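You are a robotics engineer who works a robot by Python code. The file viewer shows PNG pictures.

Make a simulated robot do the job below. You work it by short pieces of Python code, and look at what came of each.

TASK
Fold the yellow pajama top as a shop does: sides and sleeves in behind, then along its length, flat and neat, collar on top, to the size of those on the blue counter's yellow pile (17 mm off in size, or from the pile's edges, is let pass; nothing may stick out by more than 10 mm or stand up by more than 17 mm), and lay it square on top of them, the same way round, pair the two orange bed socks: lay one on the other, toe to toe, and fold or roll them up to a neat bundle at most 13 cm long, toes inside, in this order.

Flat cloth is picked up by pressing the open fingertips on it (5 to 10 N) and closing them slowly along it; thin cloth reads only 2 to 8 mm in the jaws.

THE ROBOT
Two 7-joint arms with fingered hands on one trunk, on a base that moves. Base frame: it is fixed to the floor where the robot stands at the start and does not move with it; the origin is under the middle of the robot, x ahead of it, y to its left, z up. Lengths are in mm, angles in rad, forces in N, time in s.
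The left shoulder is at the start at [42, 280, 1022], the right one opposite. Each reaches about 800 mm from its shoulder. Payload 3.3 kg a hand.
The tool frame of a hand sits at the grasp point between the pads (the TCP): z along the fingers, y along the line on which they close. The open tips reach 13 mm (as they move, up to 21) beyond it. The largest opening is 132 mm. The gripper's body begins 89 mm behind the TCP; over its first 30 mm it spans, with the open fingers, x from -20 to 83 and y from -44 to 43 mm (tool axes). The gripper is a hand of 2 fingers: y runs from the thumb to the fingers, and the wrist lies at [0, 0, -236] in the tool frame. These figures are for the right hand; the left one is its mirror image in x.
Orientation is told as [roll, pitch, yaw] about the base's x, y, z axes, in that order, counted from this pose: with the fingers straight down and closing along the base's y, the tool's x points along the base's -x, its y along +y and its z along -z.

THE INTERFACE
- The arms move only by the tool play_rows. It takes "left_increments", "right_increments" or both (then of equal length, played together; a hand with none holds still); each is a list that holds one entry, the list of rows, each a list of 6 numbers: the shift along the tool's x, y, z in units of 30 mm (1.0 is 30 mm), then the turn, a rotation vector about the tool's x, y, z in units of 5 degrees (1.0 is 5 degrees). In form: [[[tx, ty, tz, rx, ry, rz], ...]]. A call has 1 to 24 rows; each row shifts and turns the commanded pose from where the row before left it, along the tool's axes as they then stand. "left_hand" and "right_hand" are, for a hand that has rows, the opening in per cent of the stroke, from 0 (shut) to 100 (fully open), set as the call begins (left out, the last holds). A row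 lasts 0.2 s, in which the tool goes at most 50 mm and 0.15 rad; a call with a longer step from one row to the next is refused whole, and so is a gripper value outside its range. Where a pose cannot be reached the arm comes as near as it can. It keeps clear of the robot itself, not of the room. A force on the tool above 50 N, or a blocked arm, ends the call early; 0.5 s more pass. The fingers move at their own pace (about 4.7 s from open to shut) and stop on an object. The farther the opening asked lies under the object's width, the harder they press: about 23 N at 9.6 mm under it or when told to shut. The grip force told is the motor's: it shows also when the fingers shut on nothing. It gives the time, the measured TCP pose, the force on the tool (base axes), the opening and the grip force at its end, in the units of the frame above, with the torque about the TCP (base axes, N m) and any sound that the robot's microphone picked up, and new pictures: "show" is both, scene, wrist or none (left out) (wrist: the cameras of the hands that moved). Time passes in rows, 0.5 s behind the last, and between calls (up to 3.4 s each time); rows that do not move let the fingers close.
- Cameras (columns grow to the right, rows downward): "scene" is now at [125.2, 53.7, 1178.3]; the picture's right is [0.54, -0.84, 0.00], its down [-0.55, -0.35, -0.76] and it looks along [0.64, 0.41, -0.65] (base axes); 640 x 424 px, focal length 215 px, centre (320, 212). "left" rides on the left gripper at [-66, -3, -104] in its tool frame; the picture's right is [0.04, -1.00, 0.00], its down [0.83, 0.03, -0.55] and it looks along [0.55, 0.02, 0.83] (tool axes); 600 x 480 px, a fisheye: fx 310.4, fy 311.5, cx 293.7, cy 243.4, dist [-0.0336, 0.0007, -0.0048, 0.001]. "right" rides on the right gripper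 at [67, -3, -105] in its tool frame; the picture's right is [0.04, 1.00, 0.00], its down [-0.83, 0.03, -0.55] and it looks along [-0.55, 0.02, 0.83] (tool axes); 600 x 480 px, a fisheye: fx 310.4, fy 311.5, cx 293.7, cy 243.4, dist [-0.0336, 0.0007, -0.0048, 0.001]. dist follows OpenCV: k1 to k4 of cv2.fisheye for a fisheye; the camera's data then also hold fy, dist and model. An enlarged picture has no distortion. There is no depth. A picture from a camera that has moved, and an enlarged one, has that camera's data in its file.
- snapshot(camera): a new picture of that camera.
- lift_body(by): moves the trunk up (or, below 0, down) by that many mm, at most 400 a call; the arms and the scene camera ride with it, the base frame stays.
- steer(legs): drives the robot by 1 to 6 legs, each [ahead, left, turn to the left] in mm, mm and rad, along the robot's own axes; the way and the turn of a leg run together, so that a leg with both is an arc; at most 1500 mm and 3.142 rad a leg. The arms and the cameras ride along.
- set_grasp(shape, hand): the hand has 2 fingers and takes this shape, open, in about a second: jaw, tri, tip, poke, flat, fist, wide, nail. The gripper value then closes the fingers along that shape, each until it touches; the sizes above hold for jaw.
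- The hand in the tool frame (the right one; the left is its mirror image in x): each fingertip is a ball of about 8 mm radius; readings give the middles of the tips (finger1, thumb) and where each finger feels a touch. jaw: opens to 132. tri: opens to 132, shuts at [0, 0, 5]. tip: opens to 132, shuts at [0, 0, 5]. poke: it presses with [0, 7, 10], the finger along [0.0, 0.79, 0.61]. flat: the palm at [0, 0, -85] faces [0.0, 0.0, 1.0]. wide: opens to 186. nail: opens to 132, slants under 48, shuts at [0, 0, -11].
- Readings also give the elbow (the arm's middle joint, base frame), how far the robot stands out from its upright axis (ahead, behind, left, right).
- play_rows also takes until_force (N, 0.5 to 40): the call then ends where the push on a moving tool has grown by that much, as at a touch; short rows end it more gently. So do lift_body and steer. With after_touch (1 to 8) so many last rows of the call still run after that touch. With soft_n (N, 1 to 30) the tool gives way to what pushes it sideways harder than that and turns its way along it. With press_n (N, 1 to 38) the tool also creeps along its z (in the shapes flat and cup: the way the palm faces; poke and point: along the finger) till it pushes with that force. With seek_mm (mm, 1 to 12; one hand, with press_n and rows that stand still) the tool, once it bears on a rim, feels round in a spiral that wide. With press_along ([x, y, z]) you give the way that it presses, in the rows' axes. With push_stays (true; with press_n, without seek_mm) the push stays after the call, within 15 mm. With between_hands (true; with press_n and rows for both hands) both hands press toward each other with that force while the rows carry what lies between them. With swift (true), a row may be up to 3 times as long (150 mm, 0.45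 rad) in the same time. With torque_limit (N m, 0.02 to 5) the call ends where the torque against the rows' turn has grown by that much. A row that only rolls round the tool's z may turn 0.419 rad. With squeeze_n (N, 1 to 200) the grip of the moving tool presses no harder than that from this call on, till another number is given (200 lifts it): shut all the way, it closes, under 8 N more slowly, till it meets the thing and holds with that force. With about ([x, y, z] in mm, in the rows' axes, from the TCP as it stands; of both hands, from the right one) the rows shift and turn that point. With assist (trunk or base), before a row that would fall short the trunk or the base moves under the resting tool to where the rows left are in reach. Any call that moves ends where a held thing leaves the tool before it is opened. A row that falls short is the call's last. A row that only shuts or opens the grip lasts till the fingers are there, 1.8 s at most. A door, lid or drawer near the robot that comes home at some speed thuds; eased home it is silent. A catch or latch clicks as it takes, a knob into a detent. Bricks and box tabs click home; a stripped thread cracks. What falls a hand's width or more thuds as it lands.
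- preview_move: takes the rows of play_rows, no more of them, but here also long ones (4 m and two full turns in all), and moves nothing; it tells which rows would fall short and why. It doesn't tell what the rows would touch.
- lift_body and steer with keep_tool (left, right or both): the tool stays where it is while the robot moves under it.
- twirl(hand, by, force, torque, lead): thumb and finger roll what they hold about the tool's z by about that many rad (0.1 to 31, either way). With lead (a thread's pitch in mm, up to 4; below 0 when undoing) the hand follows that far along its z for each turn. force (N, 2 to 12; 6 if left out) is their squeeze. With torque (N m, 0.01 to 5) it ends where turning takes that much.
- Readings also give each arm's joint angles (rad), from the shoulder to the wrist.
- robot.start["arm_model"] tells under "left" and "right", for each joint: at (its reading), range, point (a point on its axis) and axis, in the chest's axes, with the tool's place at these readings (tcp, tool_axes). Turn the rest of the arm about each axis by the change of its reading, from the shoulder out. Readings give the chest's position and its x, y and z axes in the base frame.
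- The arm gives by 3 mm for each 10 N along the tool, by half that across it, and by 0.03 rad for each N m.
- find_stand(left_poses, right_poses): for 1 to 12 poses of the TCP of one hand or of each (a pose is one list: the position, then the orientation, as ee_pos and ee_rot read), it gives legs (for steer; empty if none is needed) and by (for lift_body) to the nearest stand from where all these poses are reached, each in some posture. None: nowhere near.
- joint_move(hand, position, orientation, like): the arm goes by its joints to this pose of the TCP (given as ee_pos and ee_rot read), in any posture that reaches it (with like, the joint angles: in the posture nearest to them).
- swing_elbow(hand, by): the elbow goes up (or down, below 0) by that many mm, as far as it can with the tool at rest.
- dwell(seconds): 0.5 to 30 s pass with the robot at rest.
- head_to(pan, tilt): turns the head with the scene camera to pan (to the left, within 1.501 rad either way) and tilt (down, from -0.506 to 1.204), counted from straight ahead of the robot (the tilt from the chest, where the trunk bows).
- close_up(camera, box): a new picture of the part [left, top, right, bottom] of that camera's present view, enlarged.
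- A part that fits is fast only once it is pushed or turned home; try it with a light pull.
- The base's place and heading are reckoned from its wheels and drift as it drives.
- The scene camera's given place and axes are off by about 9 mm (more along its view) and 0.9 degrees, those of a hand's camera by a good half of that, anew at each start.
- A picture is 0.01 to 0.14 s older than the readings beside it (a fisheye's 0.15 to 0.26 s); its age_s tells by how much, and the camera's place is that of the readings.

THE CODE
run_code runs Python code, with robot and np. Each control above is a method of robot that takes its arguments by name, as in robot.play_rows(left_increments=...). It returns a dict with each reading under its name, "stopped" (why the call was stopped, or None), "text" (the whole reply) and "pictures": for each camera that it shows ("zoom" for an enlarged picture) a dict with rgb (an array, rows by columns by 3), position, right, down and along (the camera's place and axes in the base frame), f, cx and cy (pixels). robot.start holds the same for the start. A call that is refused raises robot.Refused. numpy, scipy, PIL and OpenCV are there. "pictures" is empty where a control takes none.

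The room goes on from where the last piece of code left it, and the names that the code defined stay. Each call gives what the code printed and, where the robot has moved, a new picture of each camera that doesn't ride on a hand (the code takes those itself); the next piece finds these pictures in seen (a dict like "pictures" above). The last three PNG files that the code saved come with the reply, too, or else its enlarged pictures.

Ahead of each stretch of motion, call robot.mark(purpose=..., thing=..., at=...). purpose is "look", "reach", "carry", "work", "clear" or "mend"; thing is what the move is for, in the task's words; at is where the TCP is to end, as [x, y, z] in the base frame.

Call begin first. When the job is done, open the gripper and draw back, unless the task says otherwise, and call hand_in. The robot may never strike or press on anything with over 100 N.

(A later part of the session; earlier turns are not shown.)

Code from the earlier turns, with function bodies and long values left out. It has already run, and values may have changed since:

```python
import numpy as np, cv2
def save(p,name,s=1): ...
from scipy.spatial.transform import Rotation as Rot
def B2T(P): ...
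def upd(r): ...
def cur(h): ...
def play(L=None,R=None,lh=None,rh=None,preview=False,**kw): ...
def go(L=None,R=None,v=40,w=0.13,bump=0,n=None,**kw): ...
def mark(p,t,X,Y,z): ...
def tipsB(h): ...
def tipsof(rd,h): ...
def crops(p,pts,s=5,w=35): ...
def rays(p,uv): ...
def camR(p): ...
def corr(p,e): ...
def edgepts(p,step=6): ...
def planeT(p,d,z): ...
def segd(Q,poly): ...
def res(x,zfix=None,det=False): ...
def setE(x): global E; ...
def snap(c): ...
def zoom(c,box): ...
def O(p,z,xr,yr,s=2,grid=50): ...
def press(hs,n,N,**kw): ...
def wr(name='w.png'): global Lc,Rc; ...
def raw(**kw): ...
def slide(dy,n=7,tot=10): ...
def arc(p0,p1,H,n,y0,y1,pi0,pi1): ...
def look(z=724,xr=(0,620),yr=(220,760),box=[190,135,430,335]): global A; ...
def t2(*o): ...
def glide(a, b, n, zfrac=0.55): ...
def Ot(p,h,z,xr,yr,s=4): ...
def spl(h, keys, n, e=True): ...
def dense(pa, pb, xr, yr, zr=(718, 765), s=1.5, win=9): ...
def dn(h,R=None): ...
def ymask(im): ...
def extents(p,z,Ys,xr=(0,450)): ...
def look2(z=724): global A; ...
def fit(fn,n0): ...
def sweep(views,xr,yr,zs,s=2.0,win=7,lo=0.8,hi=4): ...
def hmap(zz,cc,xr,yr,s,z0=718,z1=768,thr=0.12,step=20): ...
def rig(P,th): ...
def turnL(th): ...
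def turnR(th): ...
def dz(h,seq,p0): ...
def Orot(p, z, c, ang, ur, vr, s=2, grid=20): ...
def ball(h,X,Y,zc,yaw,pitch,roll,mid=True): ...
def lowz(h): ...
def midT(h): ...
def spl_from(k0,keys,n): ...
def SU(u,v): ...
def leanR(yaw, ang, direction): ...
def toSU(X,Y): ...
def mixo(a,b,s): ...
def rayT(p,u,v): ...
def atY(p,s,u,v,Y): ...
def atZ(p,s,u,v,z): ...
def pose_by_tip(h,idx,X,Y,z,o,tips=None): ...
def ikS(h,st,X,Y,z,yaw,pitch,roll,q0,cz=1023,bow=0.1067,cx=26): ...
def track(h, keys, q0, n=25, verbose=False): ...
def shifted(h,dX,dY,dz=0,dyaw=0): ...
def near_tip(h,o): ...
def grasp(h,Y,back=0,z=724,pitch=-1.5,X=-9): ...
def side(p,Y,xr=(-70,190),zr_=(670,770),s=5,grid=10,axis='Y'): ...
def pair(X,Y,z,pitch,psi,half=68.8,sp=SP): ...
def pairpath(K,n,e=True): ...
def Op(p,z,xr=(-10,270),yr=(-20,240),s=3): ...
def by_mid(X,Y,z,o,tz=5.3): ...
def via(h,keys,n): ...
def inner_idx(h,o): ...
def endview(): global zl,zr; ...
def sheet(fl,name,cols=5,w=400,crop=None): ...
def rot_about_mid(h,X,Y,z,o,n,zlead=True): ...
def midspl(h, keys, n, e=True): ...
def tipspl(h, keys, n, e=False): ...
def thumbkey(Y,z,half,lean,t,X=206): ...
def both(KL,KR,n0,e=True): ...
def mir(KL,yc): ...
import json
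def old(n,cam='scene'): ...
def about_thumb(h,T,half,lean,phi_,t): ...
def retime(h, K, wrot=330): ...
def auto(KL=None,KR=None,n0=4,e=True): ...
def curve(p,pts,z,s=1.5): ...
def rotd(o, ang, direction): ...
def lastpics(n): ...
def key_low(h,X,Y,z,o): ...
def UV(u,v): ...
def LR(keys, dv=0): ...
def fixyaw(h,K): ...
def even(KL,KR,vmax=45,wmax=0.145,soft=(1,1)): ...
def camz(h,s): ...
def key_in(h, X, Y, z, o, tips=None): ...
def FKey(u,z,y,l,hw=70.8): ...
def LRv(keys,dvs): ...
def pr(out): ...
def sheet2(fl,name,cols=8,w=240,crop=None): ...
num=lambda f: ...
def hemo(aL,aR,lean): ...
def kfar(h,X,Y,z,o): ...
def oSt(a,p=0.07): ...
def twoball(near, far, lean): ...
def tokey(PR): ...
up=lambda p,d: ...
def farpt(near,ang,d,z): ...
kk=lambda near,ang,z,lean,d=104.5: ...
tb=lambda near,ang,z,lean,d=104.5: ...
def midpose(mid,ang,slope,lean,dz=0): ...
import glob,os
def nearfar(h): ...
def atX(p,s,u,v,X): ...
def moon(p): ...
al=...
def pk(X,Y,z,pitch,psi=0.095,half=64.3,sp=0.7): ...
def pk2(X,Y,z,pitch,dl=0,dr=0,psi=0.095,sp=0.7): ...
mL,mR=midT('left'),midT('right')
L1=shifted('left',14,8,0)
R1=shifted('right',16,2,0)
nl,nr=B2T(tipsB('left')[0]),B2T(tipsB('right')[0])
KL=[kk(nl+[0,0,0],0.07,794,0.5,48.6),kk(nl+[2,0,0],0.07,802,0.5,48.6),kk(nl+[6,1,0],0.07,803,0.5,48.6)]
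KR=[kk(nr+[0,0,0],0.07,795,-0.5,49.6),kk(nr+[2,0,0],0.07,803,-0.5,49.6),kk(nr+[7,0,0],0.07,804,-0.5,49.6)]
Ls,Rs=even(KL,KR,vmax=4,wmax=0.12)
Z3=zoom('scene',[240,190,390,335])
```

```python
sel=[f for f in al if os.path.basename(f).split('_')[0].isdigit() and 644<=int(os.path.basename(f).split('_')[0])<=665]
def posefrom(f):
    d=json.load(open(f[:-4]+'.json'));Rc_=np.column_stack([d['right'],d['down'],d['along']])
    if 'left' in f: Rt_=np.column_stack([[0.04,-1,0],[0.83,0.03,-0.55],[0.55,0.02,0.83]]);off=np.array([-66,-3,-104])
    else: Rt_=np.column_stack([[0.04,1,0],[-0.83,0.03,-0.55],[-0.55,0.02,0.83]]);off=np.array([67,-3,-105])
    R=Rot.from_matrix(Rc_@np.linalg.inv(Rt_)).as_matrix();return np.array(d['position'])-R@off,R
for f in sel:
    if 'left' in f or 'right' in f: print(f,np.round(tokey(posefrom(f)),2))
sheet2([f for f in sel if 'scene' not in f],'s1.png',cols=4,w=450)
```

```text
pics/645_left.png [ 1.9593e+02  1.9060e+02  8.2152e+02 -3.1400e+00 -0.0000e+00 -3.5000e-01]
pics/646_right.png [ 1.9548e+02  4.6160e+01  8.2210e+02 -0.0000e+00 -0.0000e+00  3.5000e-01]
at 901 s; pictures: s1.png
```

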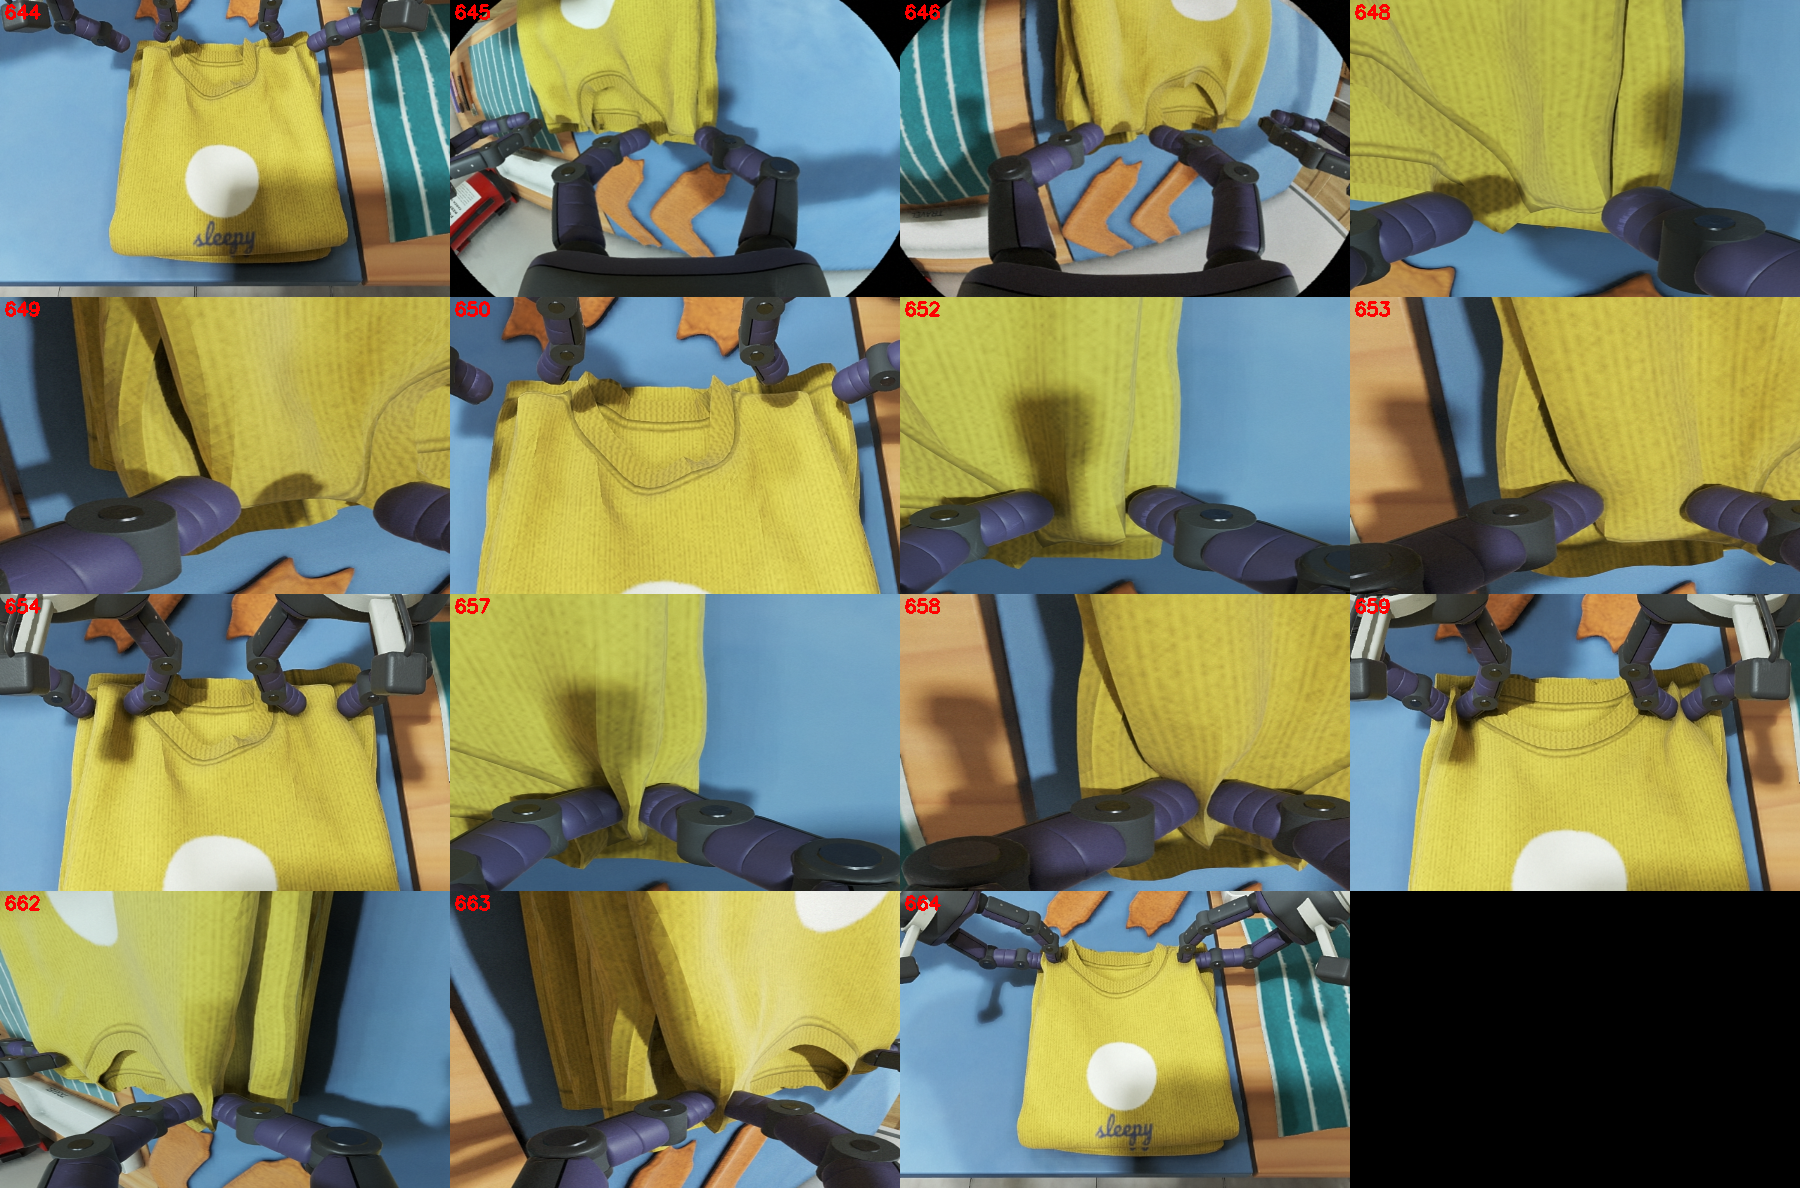

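```python
Zc=zoom('scene',[255,195,365,265]);save(Zc,'s1.png',1.8)
ZL=zoom('left',[230,80,420,270]);ZR=zoom('right',[190,80,380,270]);save(np.hstack([ZL['rgb'],ZR['rgb']]),'s2.png',1.5)
print(B2T(np.array(ZL['position'])),B2T(np.array(ZR['position'])))
```

```text
[145.65993357 318.64441657 857.23914682] [180.0058641  -38.52694406 857.84641802]
at 901 s; pictures: s1.png, s2.png
```

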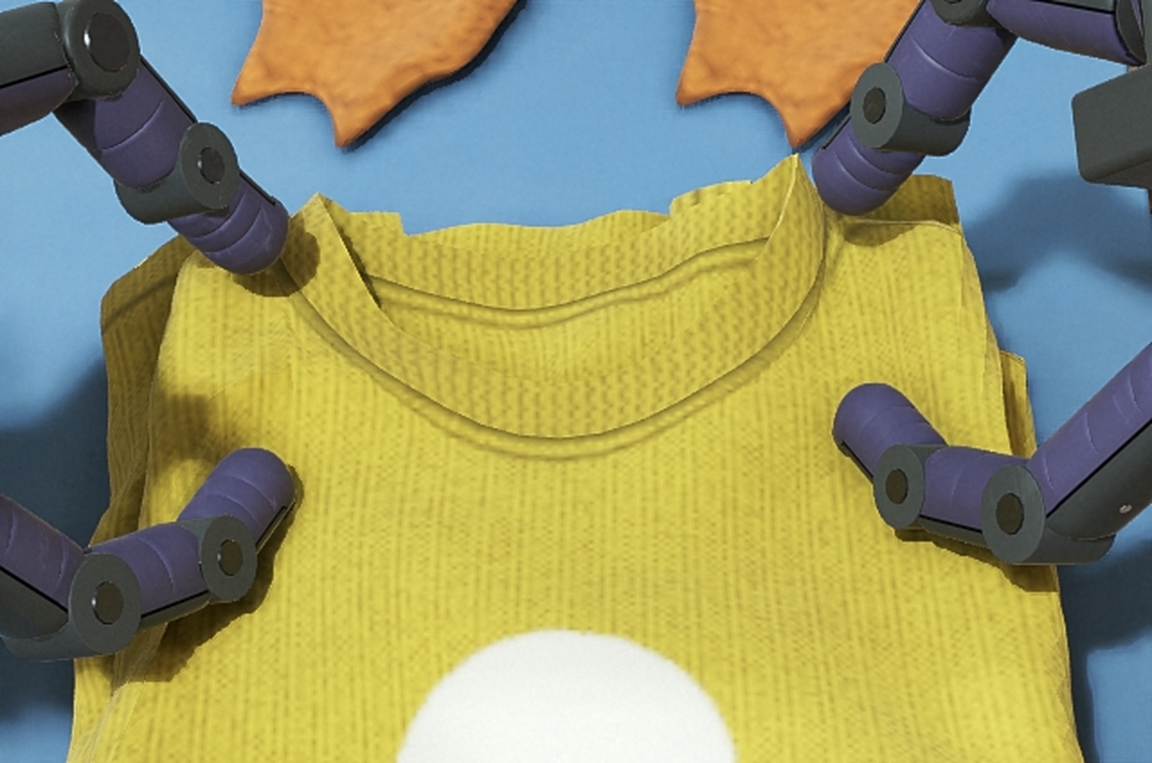

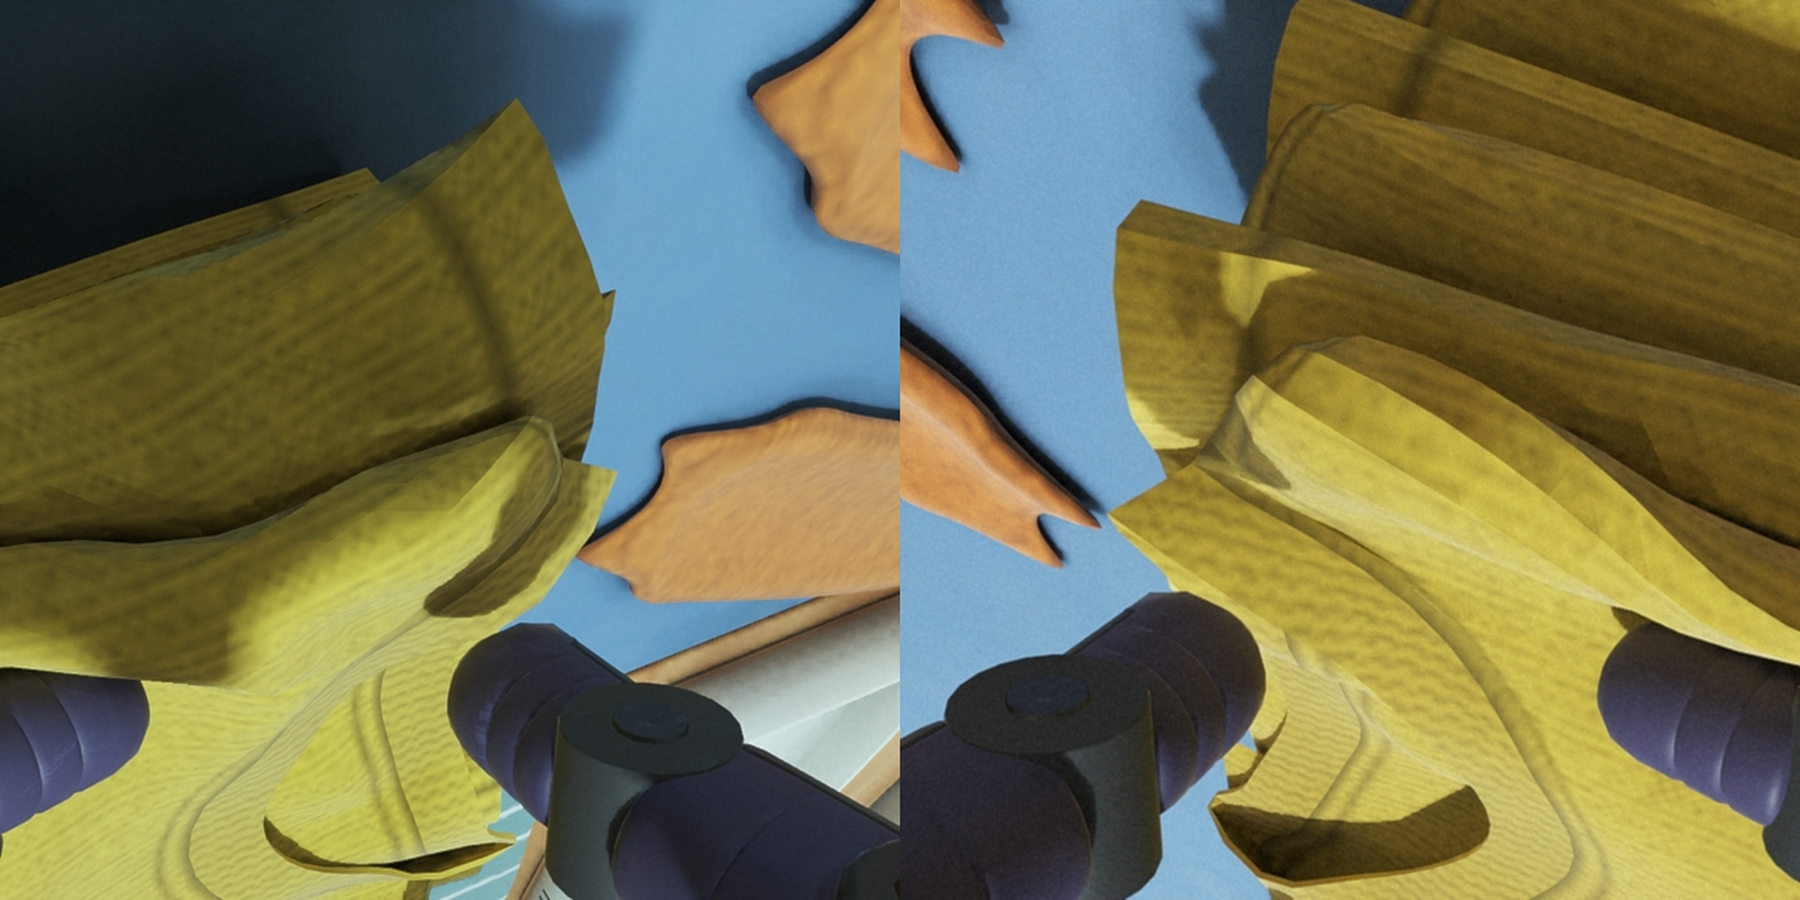

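```python
print('L sh',t2((Zc,1.8,190,252),(ZL,1.5,535,418)),'L col',t2((Zc,1.8,318,192),(ZL,1.5,616,470)),'L hem',t2((Zc,1.8,100,295),(ZL,1.5,517,99)))
print('R sh',t2((Zc,1.8,962,232),(ZR,1.5,440,337)),'R seam',t2((Zc,1.8,842,222),(ZR,1.5,355,376)),'R col',t2((Zc,1.8,797,153),(ZR,1.5,210,516)),'R hem',t2((Zc,1.8,950,182),(ZR,1.5,230,215)))
print('R seam inner',t2((Zc,1.8,828,215),(ZR,1.5,295,462)))
print('fold',atZ(Z3,1,0,0,775))
```

```text
L sh (array([213.5, 215.7, 781. ]), array([0.3, 0.3])) L col (array([234.7, 191.5, 775. ]), array([0.7, 0.7])) L hem (array([216.7, 239.5, 761.1]), array([0.6, 0.6]))
R sh (array([215. ,  51.2, 780.8]), array([3., 3.])) R seam (array([229. ,  75.8, 768. ]), array([1.5, 1.5])) R col (array([237.1,  86.4, 785.3]), array([0.4, 0.4])) R hem (array([237.5,  52.1, 773.9]), array([0., 0.]))
R seam inner (array([228.2,  79.7, 777.2]), array([1.9, 1.9]))
fold [303.2 398.3 775. ]
at 901 s; pictures: none, as the robot has not moved
```

```python
mL,mR=midT('left'),midT('right')
oL=(1.65,0.42,-0.42);oR=(1.65,0.48,0.4)
KL=[(mL[0],mL[1],mL[2]+14,1.646,-0.4,-0.5),(200,203,815,1.65,0.05,-0.46),kfar('left',231,206,797,oL),kfar('left',231,206,783,oL)]
KR=[(mR[0],mR[1],mR[2]+14,1.642,-0.33,0.55),(208,66,815,1.65,0.1,0.46),kfar('right',236,63,797,oR),kfar('right',236,63,783,oR)]
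mark('reach','yellow pajama top',*KR[-1][:3])
Ls,Rs=even(KL,KR,vmax=16,wmax=0.13);print(len(Ls))
r=play(Ls,Rs)
for h in('left','right'):print(h,[B2T(t).round(1) for t in tipsB(h)])
Z3=zoom('scene',[240,190,390,335]);save(Op(Z3,775,(-20,280),(-10,270),3.5),'s1.png')
ZL=zoom('left',[200,100,400,300]);ZR=zoom('right',[200,100,400,300]);save(np.hstack([ZL['rgb'],ZR['rgb']]),'s2.png',1.3)
```

```text
10
left T [211.  205.7 797.5] yaw,roll,pitch [ 1.647 -0.42   0.421] F [0.4, 0.0, 0.7] open 33.6 grip 0.1 tips [[-0.1, 24.1, 4.9], [-0.3, -24.5, 5.4]] q [1.934, 0.161, -1.993, 1.084, -1.185, 0.974, -0.382]
right T [215.5  59.6 798.7] yaw,roll,pitch [1.645 0.402 0.473] F [-1.2, -0.1, 0.2] open 33.0 grip 0.1 tips [[0.1, 24.8, 4.6], [0.0, -24.8, 4.8]] q [1.969, 0.016, -2.19, 0.967, -0.988, 1.18, -0.398]
t 903.7 stopped None base [-217.063  117.482    0.342] chest [-186.  119. 1027.]
["left joints allow a turn about the tool's z of: [3.316, -3.491]", "right joints allow a turn about the tool's z of: [3.84, -3.316]"]
left [array([187.5, 202.1, 803.9]), array([230.9, 205.5, 782.2])]
right [array([191.2,  59.6, 805.5]), array([235.9,  63.2, 784.1])]
at 904 s; pictures: scene, s1.png, s2.png
```

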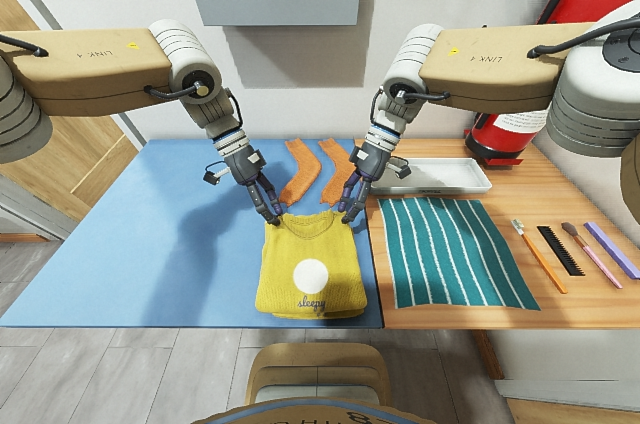

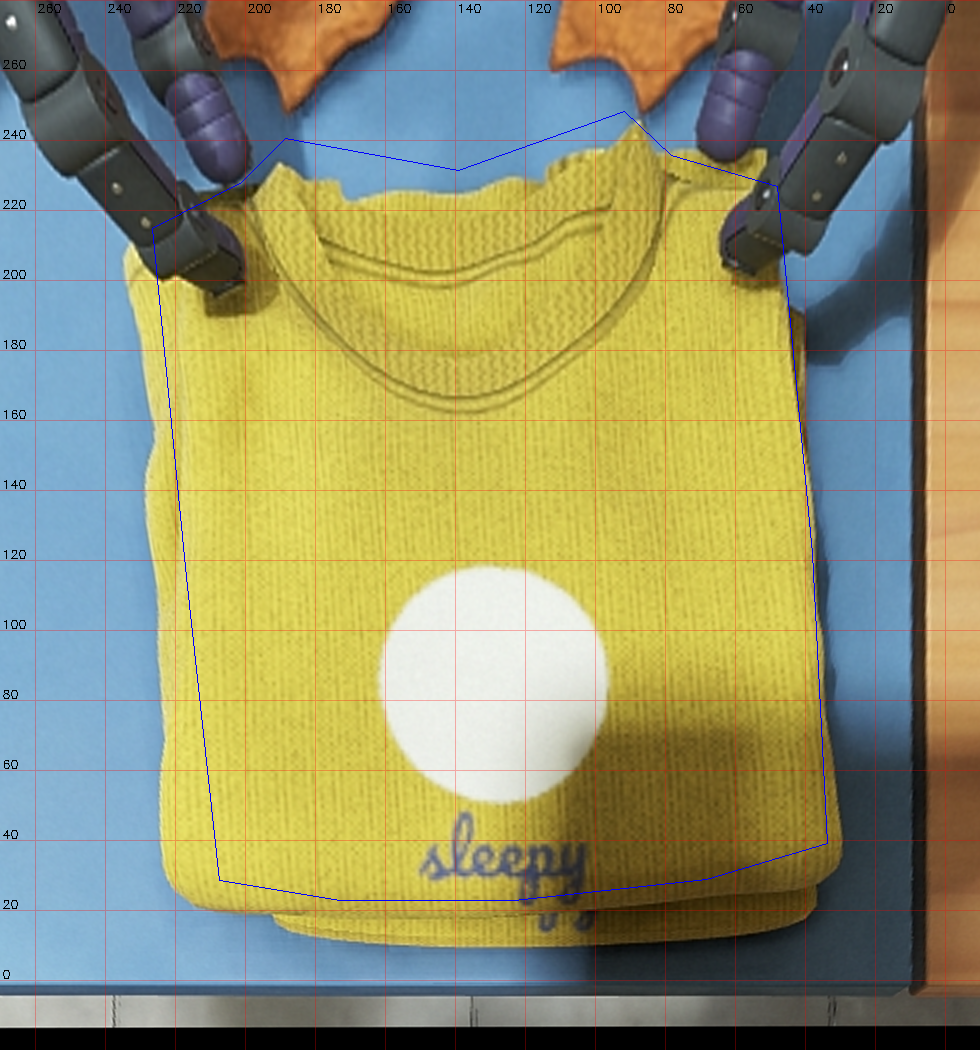

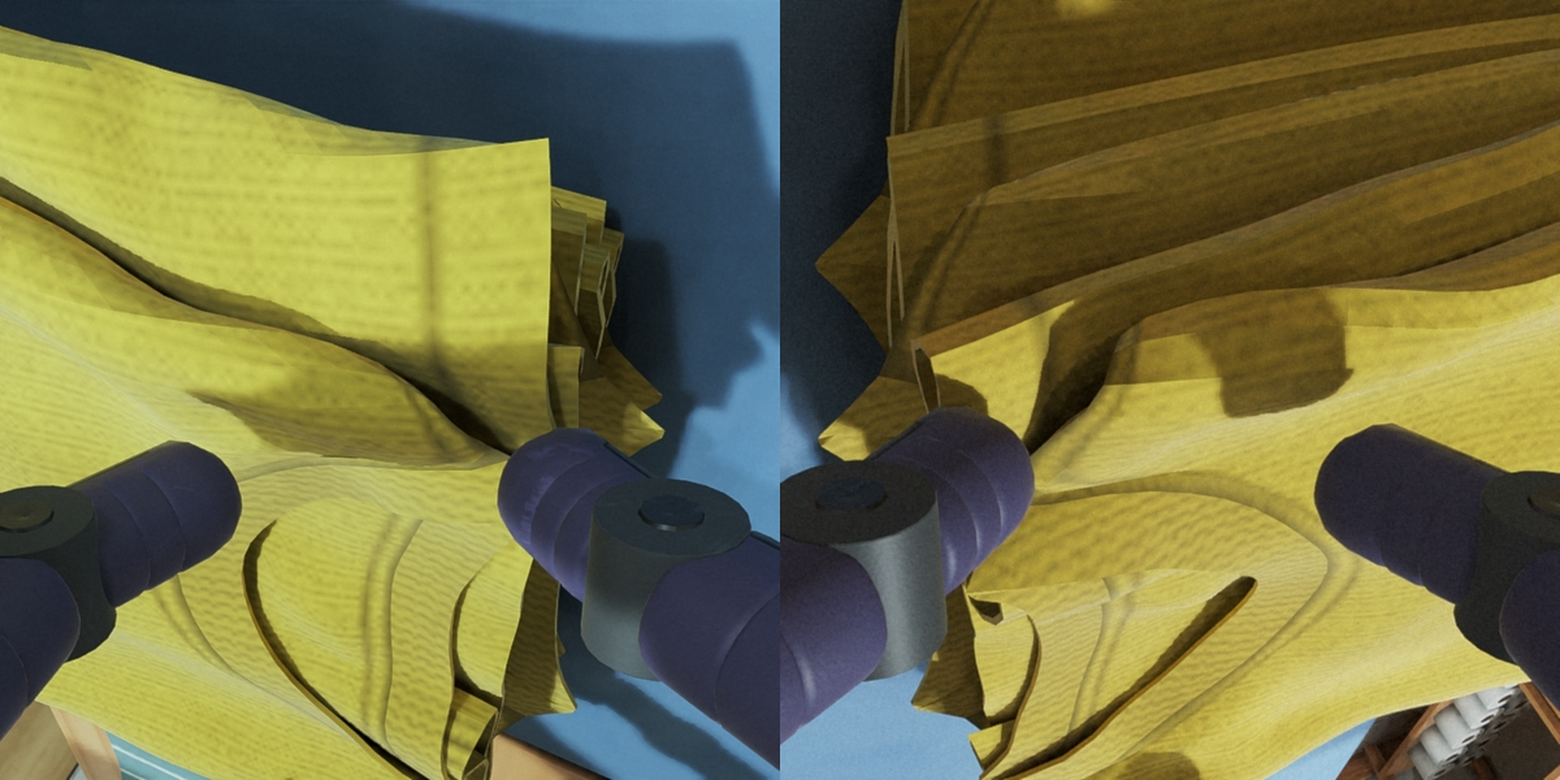

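```python
L1=shifted('left',-7,-0.5,-7.5);R1=shifted('right',-8,-0.5,-9)
def lin(a,b,n):return [(a[0]+(b[0]-a[0])*(i+1)/n,a[1]@Rot.from_rotvec(Rot.from_matrix(a[1].T@b[1]).as_rotvec()*(i+1)/n).as_matrix()) for i in range(n)]
Ls=lin(cur('left'),L1,6)+[L1]*2;Rs=lin(cur('right'),R1,6)+[R1]*2
r=play(Ls,Rs,lh=0,rh=0)
for h in('left','right'):print(h,[B2T(t).round(1) for t in tipsB(h)])
Z3=zoom('scene',[255,195,365,265]);save(Z3,'s1.png',1.6)
ZL=zoom('left',[200,100,400,300]);ZR=zoom('right',[200,100,400,300]);save(np.hstack([ZL['rgb'],ZR['rgb']]),'s2.png',1.3)
```

```text
left T [204.6 204.8 790.5] yaw,roll,pitch [ 1.646 -0.42   0.422] F [0.6, 0.2, 1.3] open 0.0 grip 23.4 tips [[0.0, 8.3, 6.6], [-0.3, -6.8, 5.6]] q [1.913, 0.19, -1.955, 1.136, -1.182, 0.922, -0.356]
right T [207.1  59.1 789.5] yaw,roll,pitch [1.645 0.402 0.473] F [-0.7, 0.0, 0.5] open 0.0 grip 22.9 tips [[-0.2, 12.7, 5.7], [0.0, -3.6, 6.2]] q [1.95, 0.056, -2.135, 1.037, -1.004, 1.101, -0.386]
t 905.7 stopped None base [-217.063  117.482    0.342] chest [-186.  119. 1027.]
["left joints allow a turn about the tool's z of: [3.316, -3.491]", "right joints allow a turn about the tool's z of: [3.84, -3.142]"]
left [array([194.7, 201.5, 788.6]), array([208.5, 203.2, 782.8])]
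right [array([193.3,  60.7, 790.3]), array([207.7,  61.8, 782.9])]
at 906 s; pictures: scene, s1.png, s2.png
```

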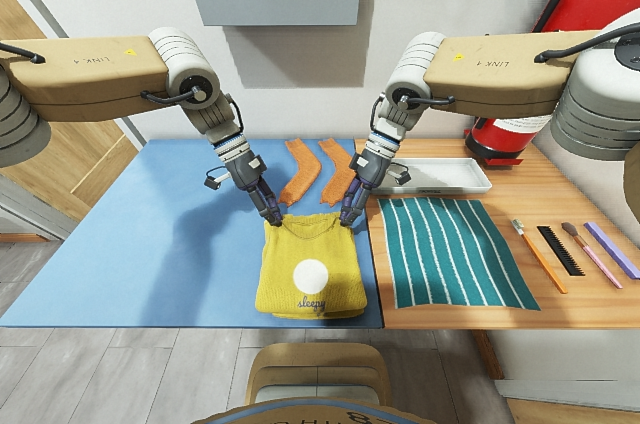

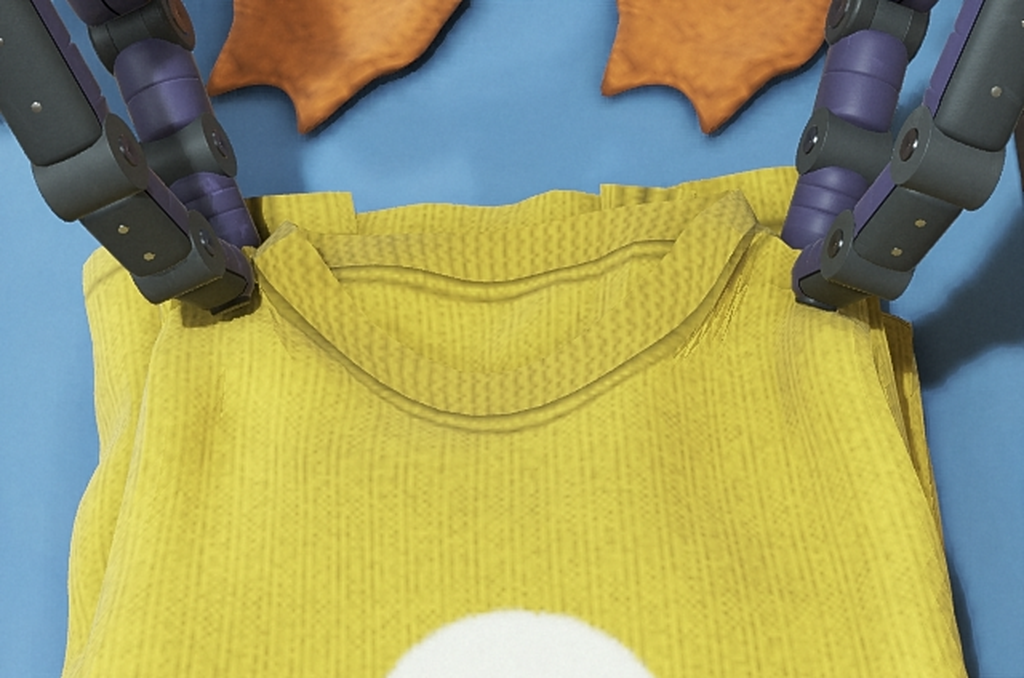

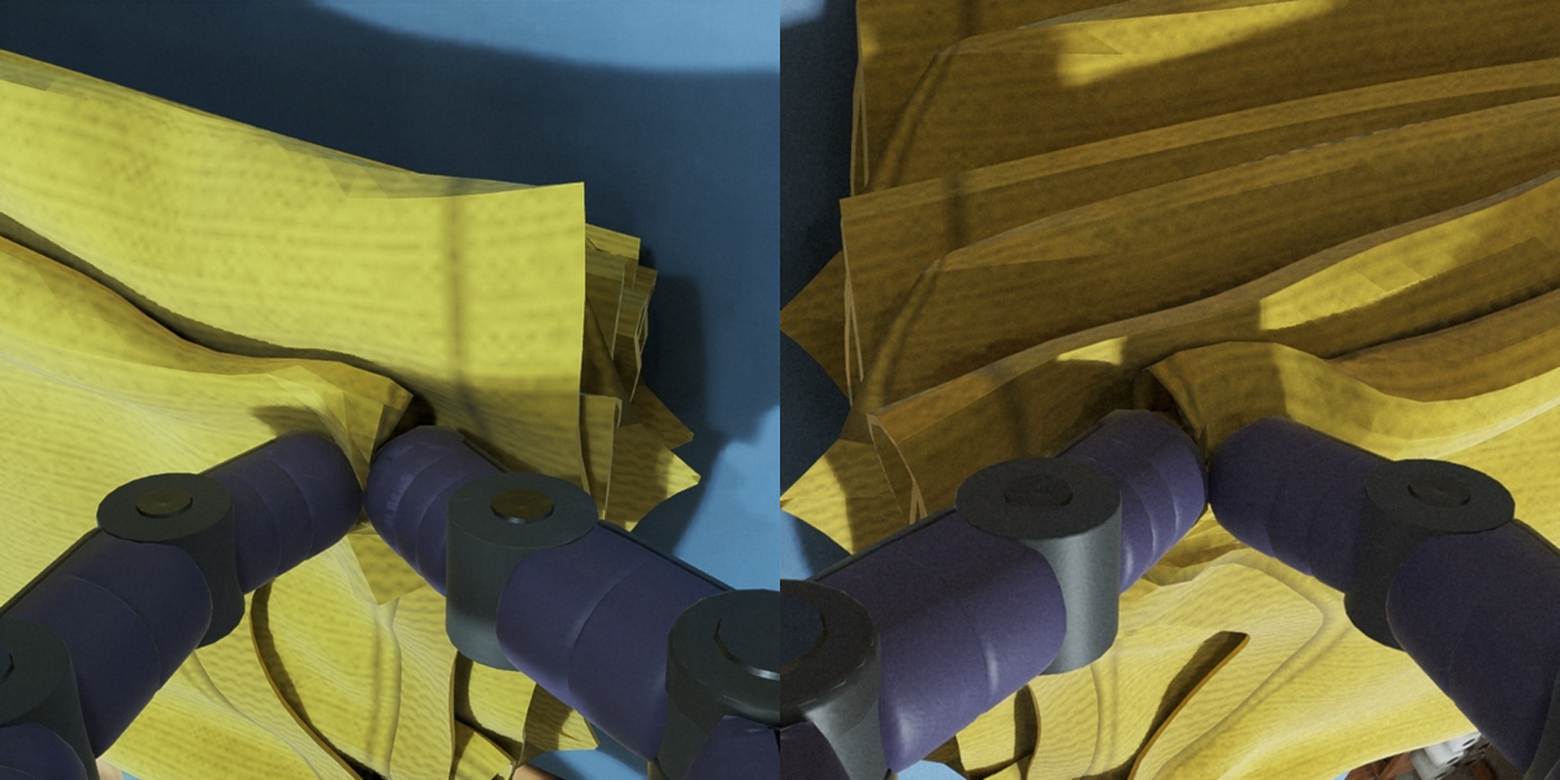

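```python
mL,mR=midT('left'),midT('right');print(mL,mR)
KL=[(mL[0]+6,mL[1]+2,mL[2]+9,1.646,0.42,-0.42),(mL[0]+22,mL[1]+6,mL[2]+8,1.646,0.42,-0.42)]
KR=[(mR[0]+8,mR[1]+0,mR[2]+9,1.645,0.46,0.42),(mR[0]+31,mR[1]+1,mR[2]+8,1.645,0.44,0.46)]
Ls,Rs=even(KL,KR,vmax=7);print(len(Ls))
r=play(Ls,Rs,preview=True)
if 'every row' in r['text']:
    mark('work','yellow pajama top',*KR[-1][:3])
    r=play(Ls,Rs)
    for h in('left','right'):print(h,[B2T(t).round(1) for t in tipsB(h)])
    Z3=zoom('scene',[240,190,390,335]);save(Op(Z3,775,(-20,280),(-10,270),3.5),'s1.png')
    wr('s2.png')
```

```text
[201.62430518 202.35673846 785.69634735] [200.52261111  61.25223145 786.61387291]
7
every row is in reach
left fingertips at the last pose, as now bent (base frame): [[550.0, 295.0, 796.0], [562.0, 301.0, 790.0]]
right fingertips at the last pose, as now bent (base frame): [[602.0, 159.0, 798.0], [615.0, 165.0, 792.0]]
left T [225.8 210.5 798.8] yaw,roll,pitch [ 1.646 -0.42   0.422] F [0.2, -0.1, 0.4] open 0.0 grip 23.4 tips [[0.0, 8.3, 6.6], [-0.3, -6.8, 5.6]] q [1.95, 0.096, -2.108, 0.96, -1.161, 1.091, -0.442]
right T [233.5  60.1 798. ] yaw,roll,pitch [1.65  0.452 0.444] F [-1.6, -0.5, 0.5] open 0.0 grip 23.3 tips [[-0.2, 12.7, 5.7], [0.0, -3.6, 6.2]] q [1.948, 0.023, -2.199, 0.908, -0.946, 1.19, -0.412]
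t 907.5 stopped None base [-217.063  117.482    0.342] chest [-186.  119. 1027.]
["left joints allow a turn about the tool's z of: [3.316, -3.665]", "right joints allow a turn about the tool's z of: [4.014, -3.316]"]
left [array([215.9, 207.2, 796.9]), array([229.7, 208.9, 791.1])]
right [array([219.7,  61.8, 798.5]), array([234.4,  63. , 791.5])]
at 908 s; pictures: scene, s1.png, s2.png
```

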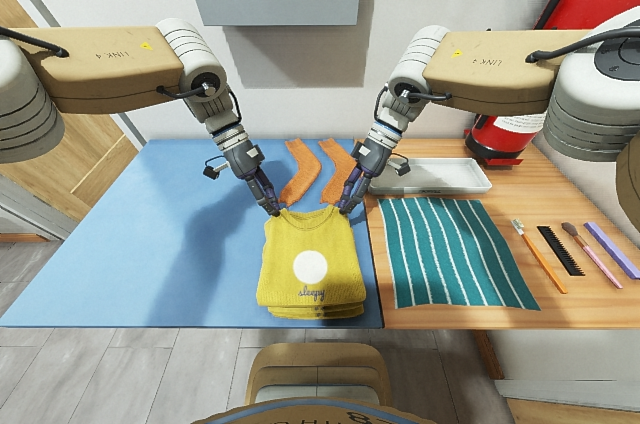

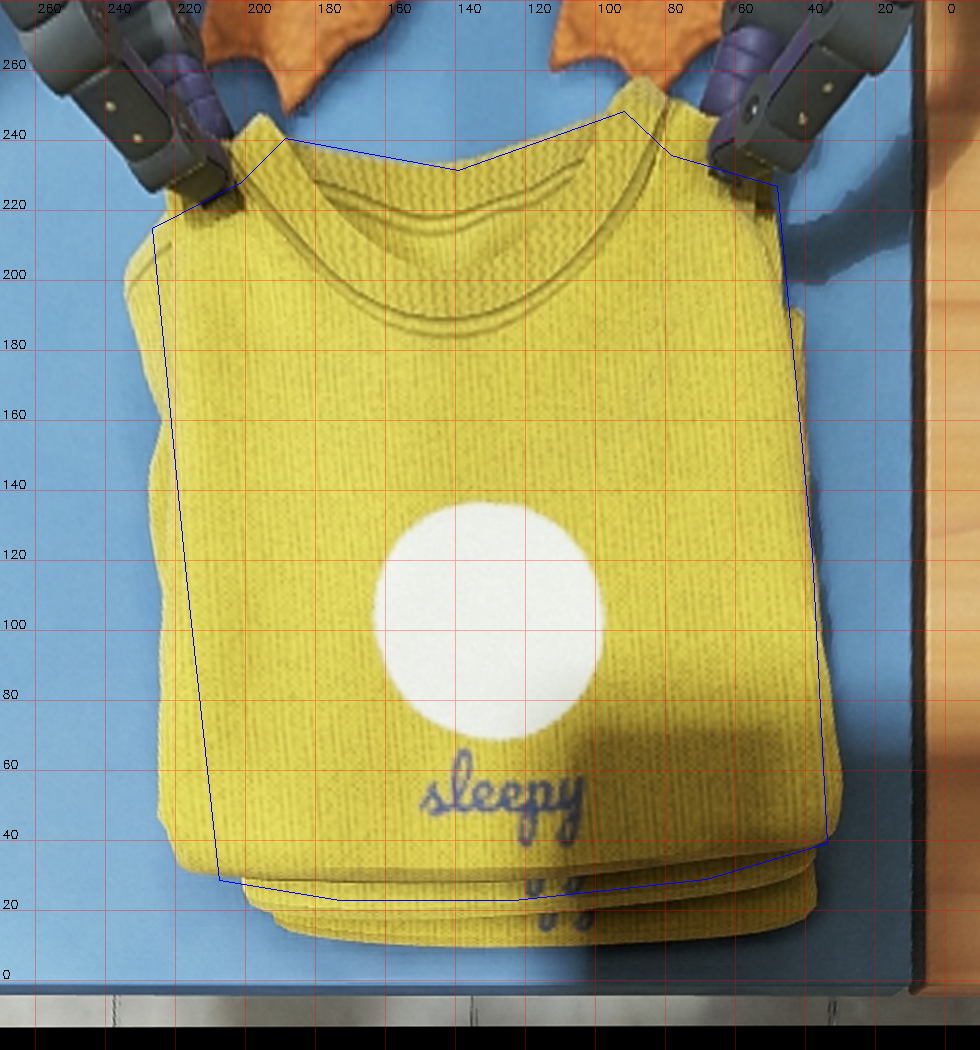

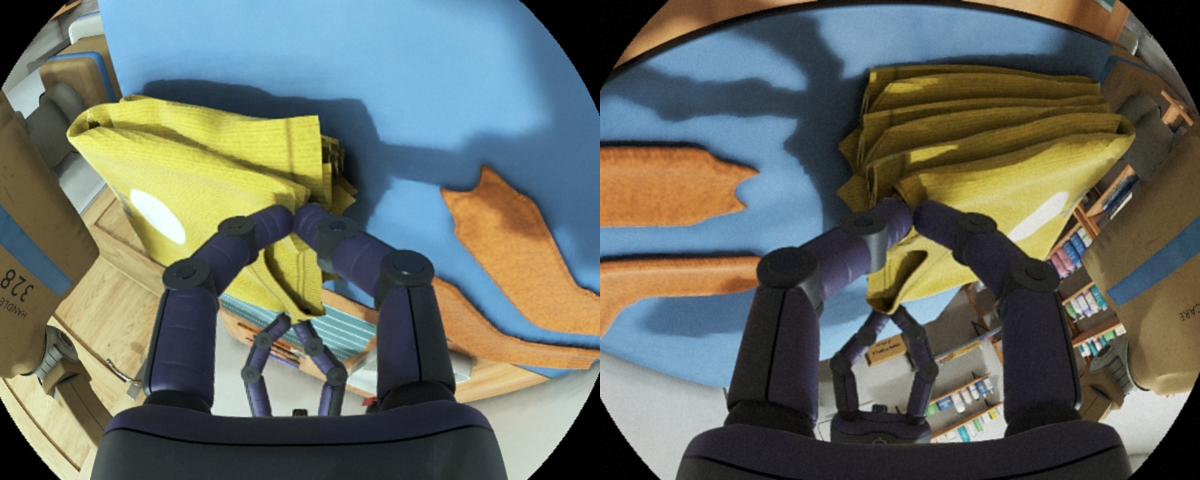

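```python
def UV(u,v,z):
    a=0.078;return np.array([23+u*np.cos(a)-v*np.sin(a),120.4+u*np.sin(a)+v*np.cos(a),z])
def toUV(p):
    a=0.078;x,y=p[0]-23,p[1]-120.4;return np.array([x*np.cos(a)+y*np.sin(a),-x*np.sin(a)+y*np.cos(a),*p[2:]]).round(1)
mL,mR=midT('left'),midT('right');print(mL,mR)
KL=[(mL[0]+1,mL[1],mL[2]-6,1.646,0.42,-0.42)];KR=[(mR[0]+4,mR[1],mR[2]-6,1.65,0.38,0.46)]
Ls,Rs=even(KL,KR,vmax=4);print(len(Ls))
r=play(Ls,Rs)
mL,mR=midT('left'),midT('right')
pl=tokey(twoball(UV(36,122,776),UV(185,122,766),1.04));prr=tokey(twoball(UV(36,-114,776),UV(185,-114,774),-1.04))
print(np.round(pl,2),np.round(prr,2))
KL=[(mL[0]+4,mL[1]+1,mL[2]+10,1.646,0.36,-0.44),(mL[0]-8,mL[1]+12,mL[2]+32,1.646,0.2,-0.55),(160,258,808,1.65,0.05,-0.85),(pl[0],pl[1]+4,pl[2]+12,*pl[3:]),pl]
KR=[(mR[0]+4,mR[1]-1,mR[2]+10,1.65,0.3,0.47),(mR[0]-8,mR[1]-12,mR[2]+32,1.65,0.2,0.55),(170,12,812,1.65,0.1,0.85),(prr[0],prr[1]-4,prr[2]+12,*prr[3:]),prr]
Ls,Rs=even(KL,KR,vmax=12);print(len(Ls))
Ls=[cur('left')]*3+Ls;Rs=[cur('right')]*3+Rs
r=play(Ls,Rs,preview=True)
```

```text
[222.80634708 208.07435171 793.99634735] [227.04702017  62.43389239 795.01156713]
3
left T [225.5 210.6 792.3] yaw,roll,pitch [ 1.646 -0.42   0.422] F [0.2, 0.0, 0.8] open 0.0 grip 22.6 tips [[0.0, 8.3, 6.6], [-0.3, -6.8, 5.6]] q [1.936, 0.098, -2.105, 0.96, -1.154, 1.079, -0.44]
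right T [232.4  60.5 794.3] yaw,roll,pitch [1.648 0.462 0.378] F [-1.1, -0.7, 0.6] open 0.0 grip 23.0 tips [[-0.2, 12.7, 5.7], [0.0, -3.6, 6.2]] q [1.944, 0.108, -2.08, 1.044, -0.97, 1.014, -0.401]
t 912.4 stopped None base [-217.063  117.482    0.342] chest [-186.  119. 1027.]
["left joints allow a turn about the tool's z of: [3.316, -3.665]", "right joints allow a turn about the tool's z of: [3.84, -3.142]"]
[ 1.2366e+02  2.5064e+02  7.7100e+02  1.7200e+00 -6.0000e-02 -1.0400e+00] [1.4205e+02 1.5360e+01 7.7500e+02 1.7200e+00 1.4000e-01 1.0300e+00]
16
every row is in reach
left fingertips at the last pose, as now bent (base frame): [[442.0, 301.0, 770.0], [455.0, 308.0, 769.0]]
right fingertips at the last pose, as now bent (base frame): [[533.0, 85.0, 774.0], [548.0, 92.0, 774.0]]
at 913 s; pictures: scene
```

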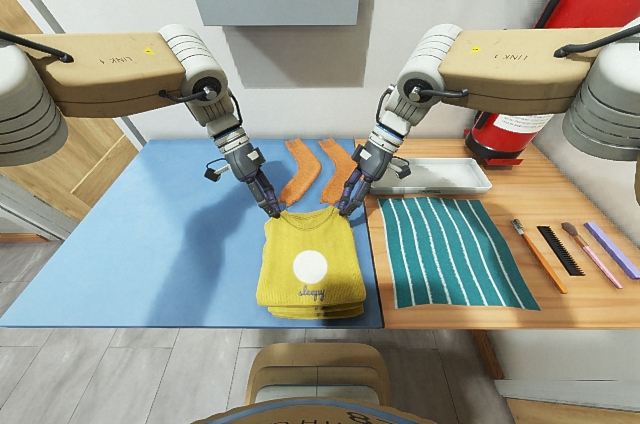

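```python
R1=shifted('right',4.5,0,-2);r=go(R=R1,n=2)
mL=np.array(tokey(cur('left'))[:3]);mR=np.array(tokey(cur('right'))[:3])
KL[0]=(mL[0]+4,mL[1]+1,mL[2]+10,1.646,0.36,-0.44);KR[0]=(mR[0]+3,mR[1]-1,mR[2]+10,1.65,0.3,0.47)
mark('clear','yellow pajama top',*pl[:3])
Ls,Rs=even(KL,KR,vmax=11);print(len(Ls))
Ls=[cur('left')]*4+Ls;Rs=[cur('right')]*4+Rs
r=play(Ls,Rs,lh=100,rh=100)
for h in('left','right'):print(h,[toUV(B2T(t)) for t in tipsB(h)])
Z3=zoom('scene',[235,190,395,335]);save(Op(Z3,775,(-20,280),(-10,270),3.5),'s1.png')
wr('s2.png')
```

```text
left T [225.6 210.6 792.3] yaw,roll,pitch [ 1.646 -0.42   0.422] F [0.4, 0.1, 0.7] open 0.0 grip 23.9 tips [[0.0, 8.3, 6.6], [-0.3, -6.8, 5.6]] q [1.936, 0.098, -2.105, 0.96, -1.154, 1.077, -0.44]
right T [236.9  60.7 792.1] yaw,roll,pitch [1.649 0.461 0.381] F [-1.3, -0.4, 0.3] open 0.0 grip 22.8 tips [[-0.2, 12.7, 5.7], [0.0, -3.6, 6.2]] q [1.939, 0.087, -2.107, 1.002, -0.958, 1.042, -0.412]
t 916.7 stopped None base [-217.063  117.482    0.342] chest [-186.  119. 1027.]
["right joints allow a turn about the tool's z of: [3.84, -3.142]"]
18
left T [122.9 254.8 773.4] yaw,roll,pitch [ 1.713 -1.036 -0.056] F [-0.6, 0.2, 0.7] open 130.5 grip 0.0 tips [[-0.3, 74.7, 5.4], [-1.1, -75.0, 4.3]] q [1.412, 1.162, -1.641, 2.135, -0.497, 0.344, -0.471]
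right T [142.5  10.6 777.1] yaw,roll,pitch [1.711 1.034 0.138] F [-1.3, -0.7, 1.0] open 131.1 grip 0.0 tips [[0.1, 74.5, 5.0], [0.2, -73.8, 3.9]] q [1.555, 0.991, -1.772, 1.983, -0.475, 0.456, -0.527]
t 923.4 stopped None base [-217.063  117.482    0.342] chest [-188.  119. 1027.]
["left joints allow a turn about the tool's z of: [2.443, -3.491]", "right joints allow a turn about the tool's z of: [3.665, -2.618]"]
left [array([ 35.3, 122.1, 775.4]), array([184.6, 122.7, 765.2])]
right [array([  36.1, -114.1,  775.8]), array([ 184.4, -116. ,  773.6])]
at 923 s; pictures: scene, s1.png, s2.png
```

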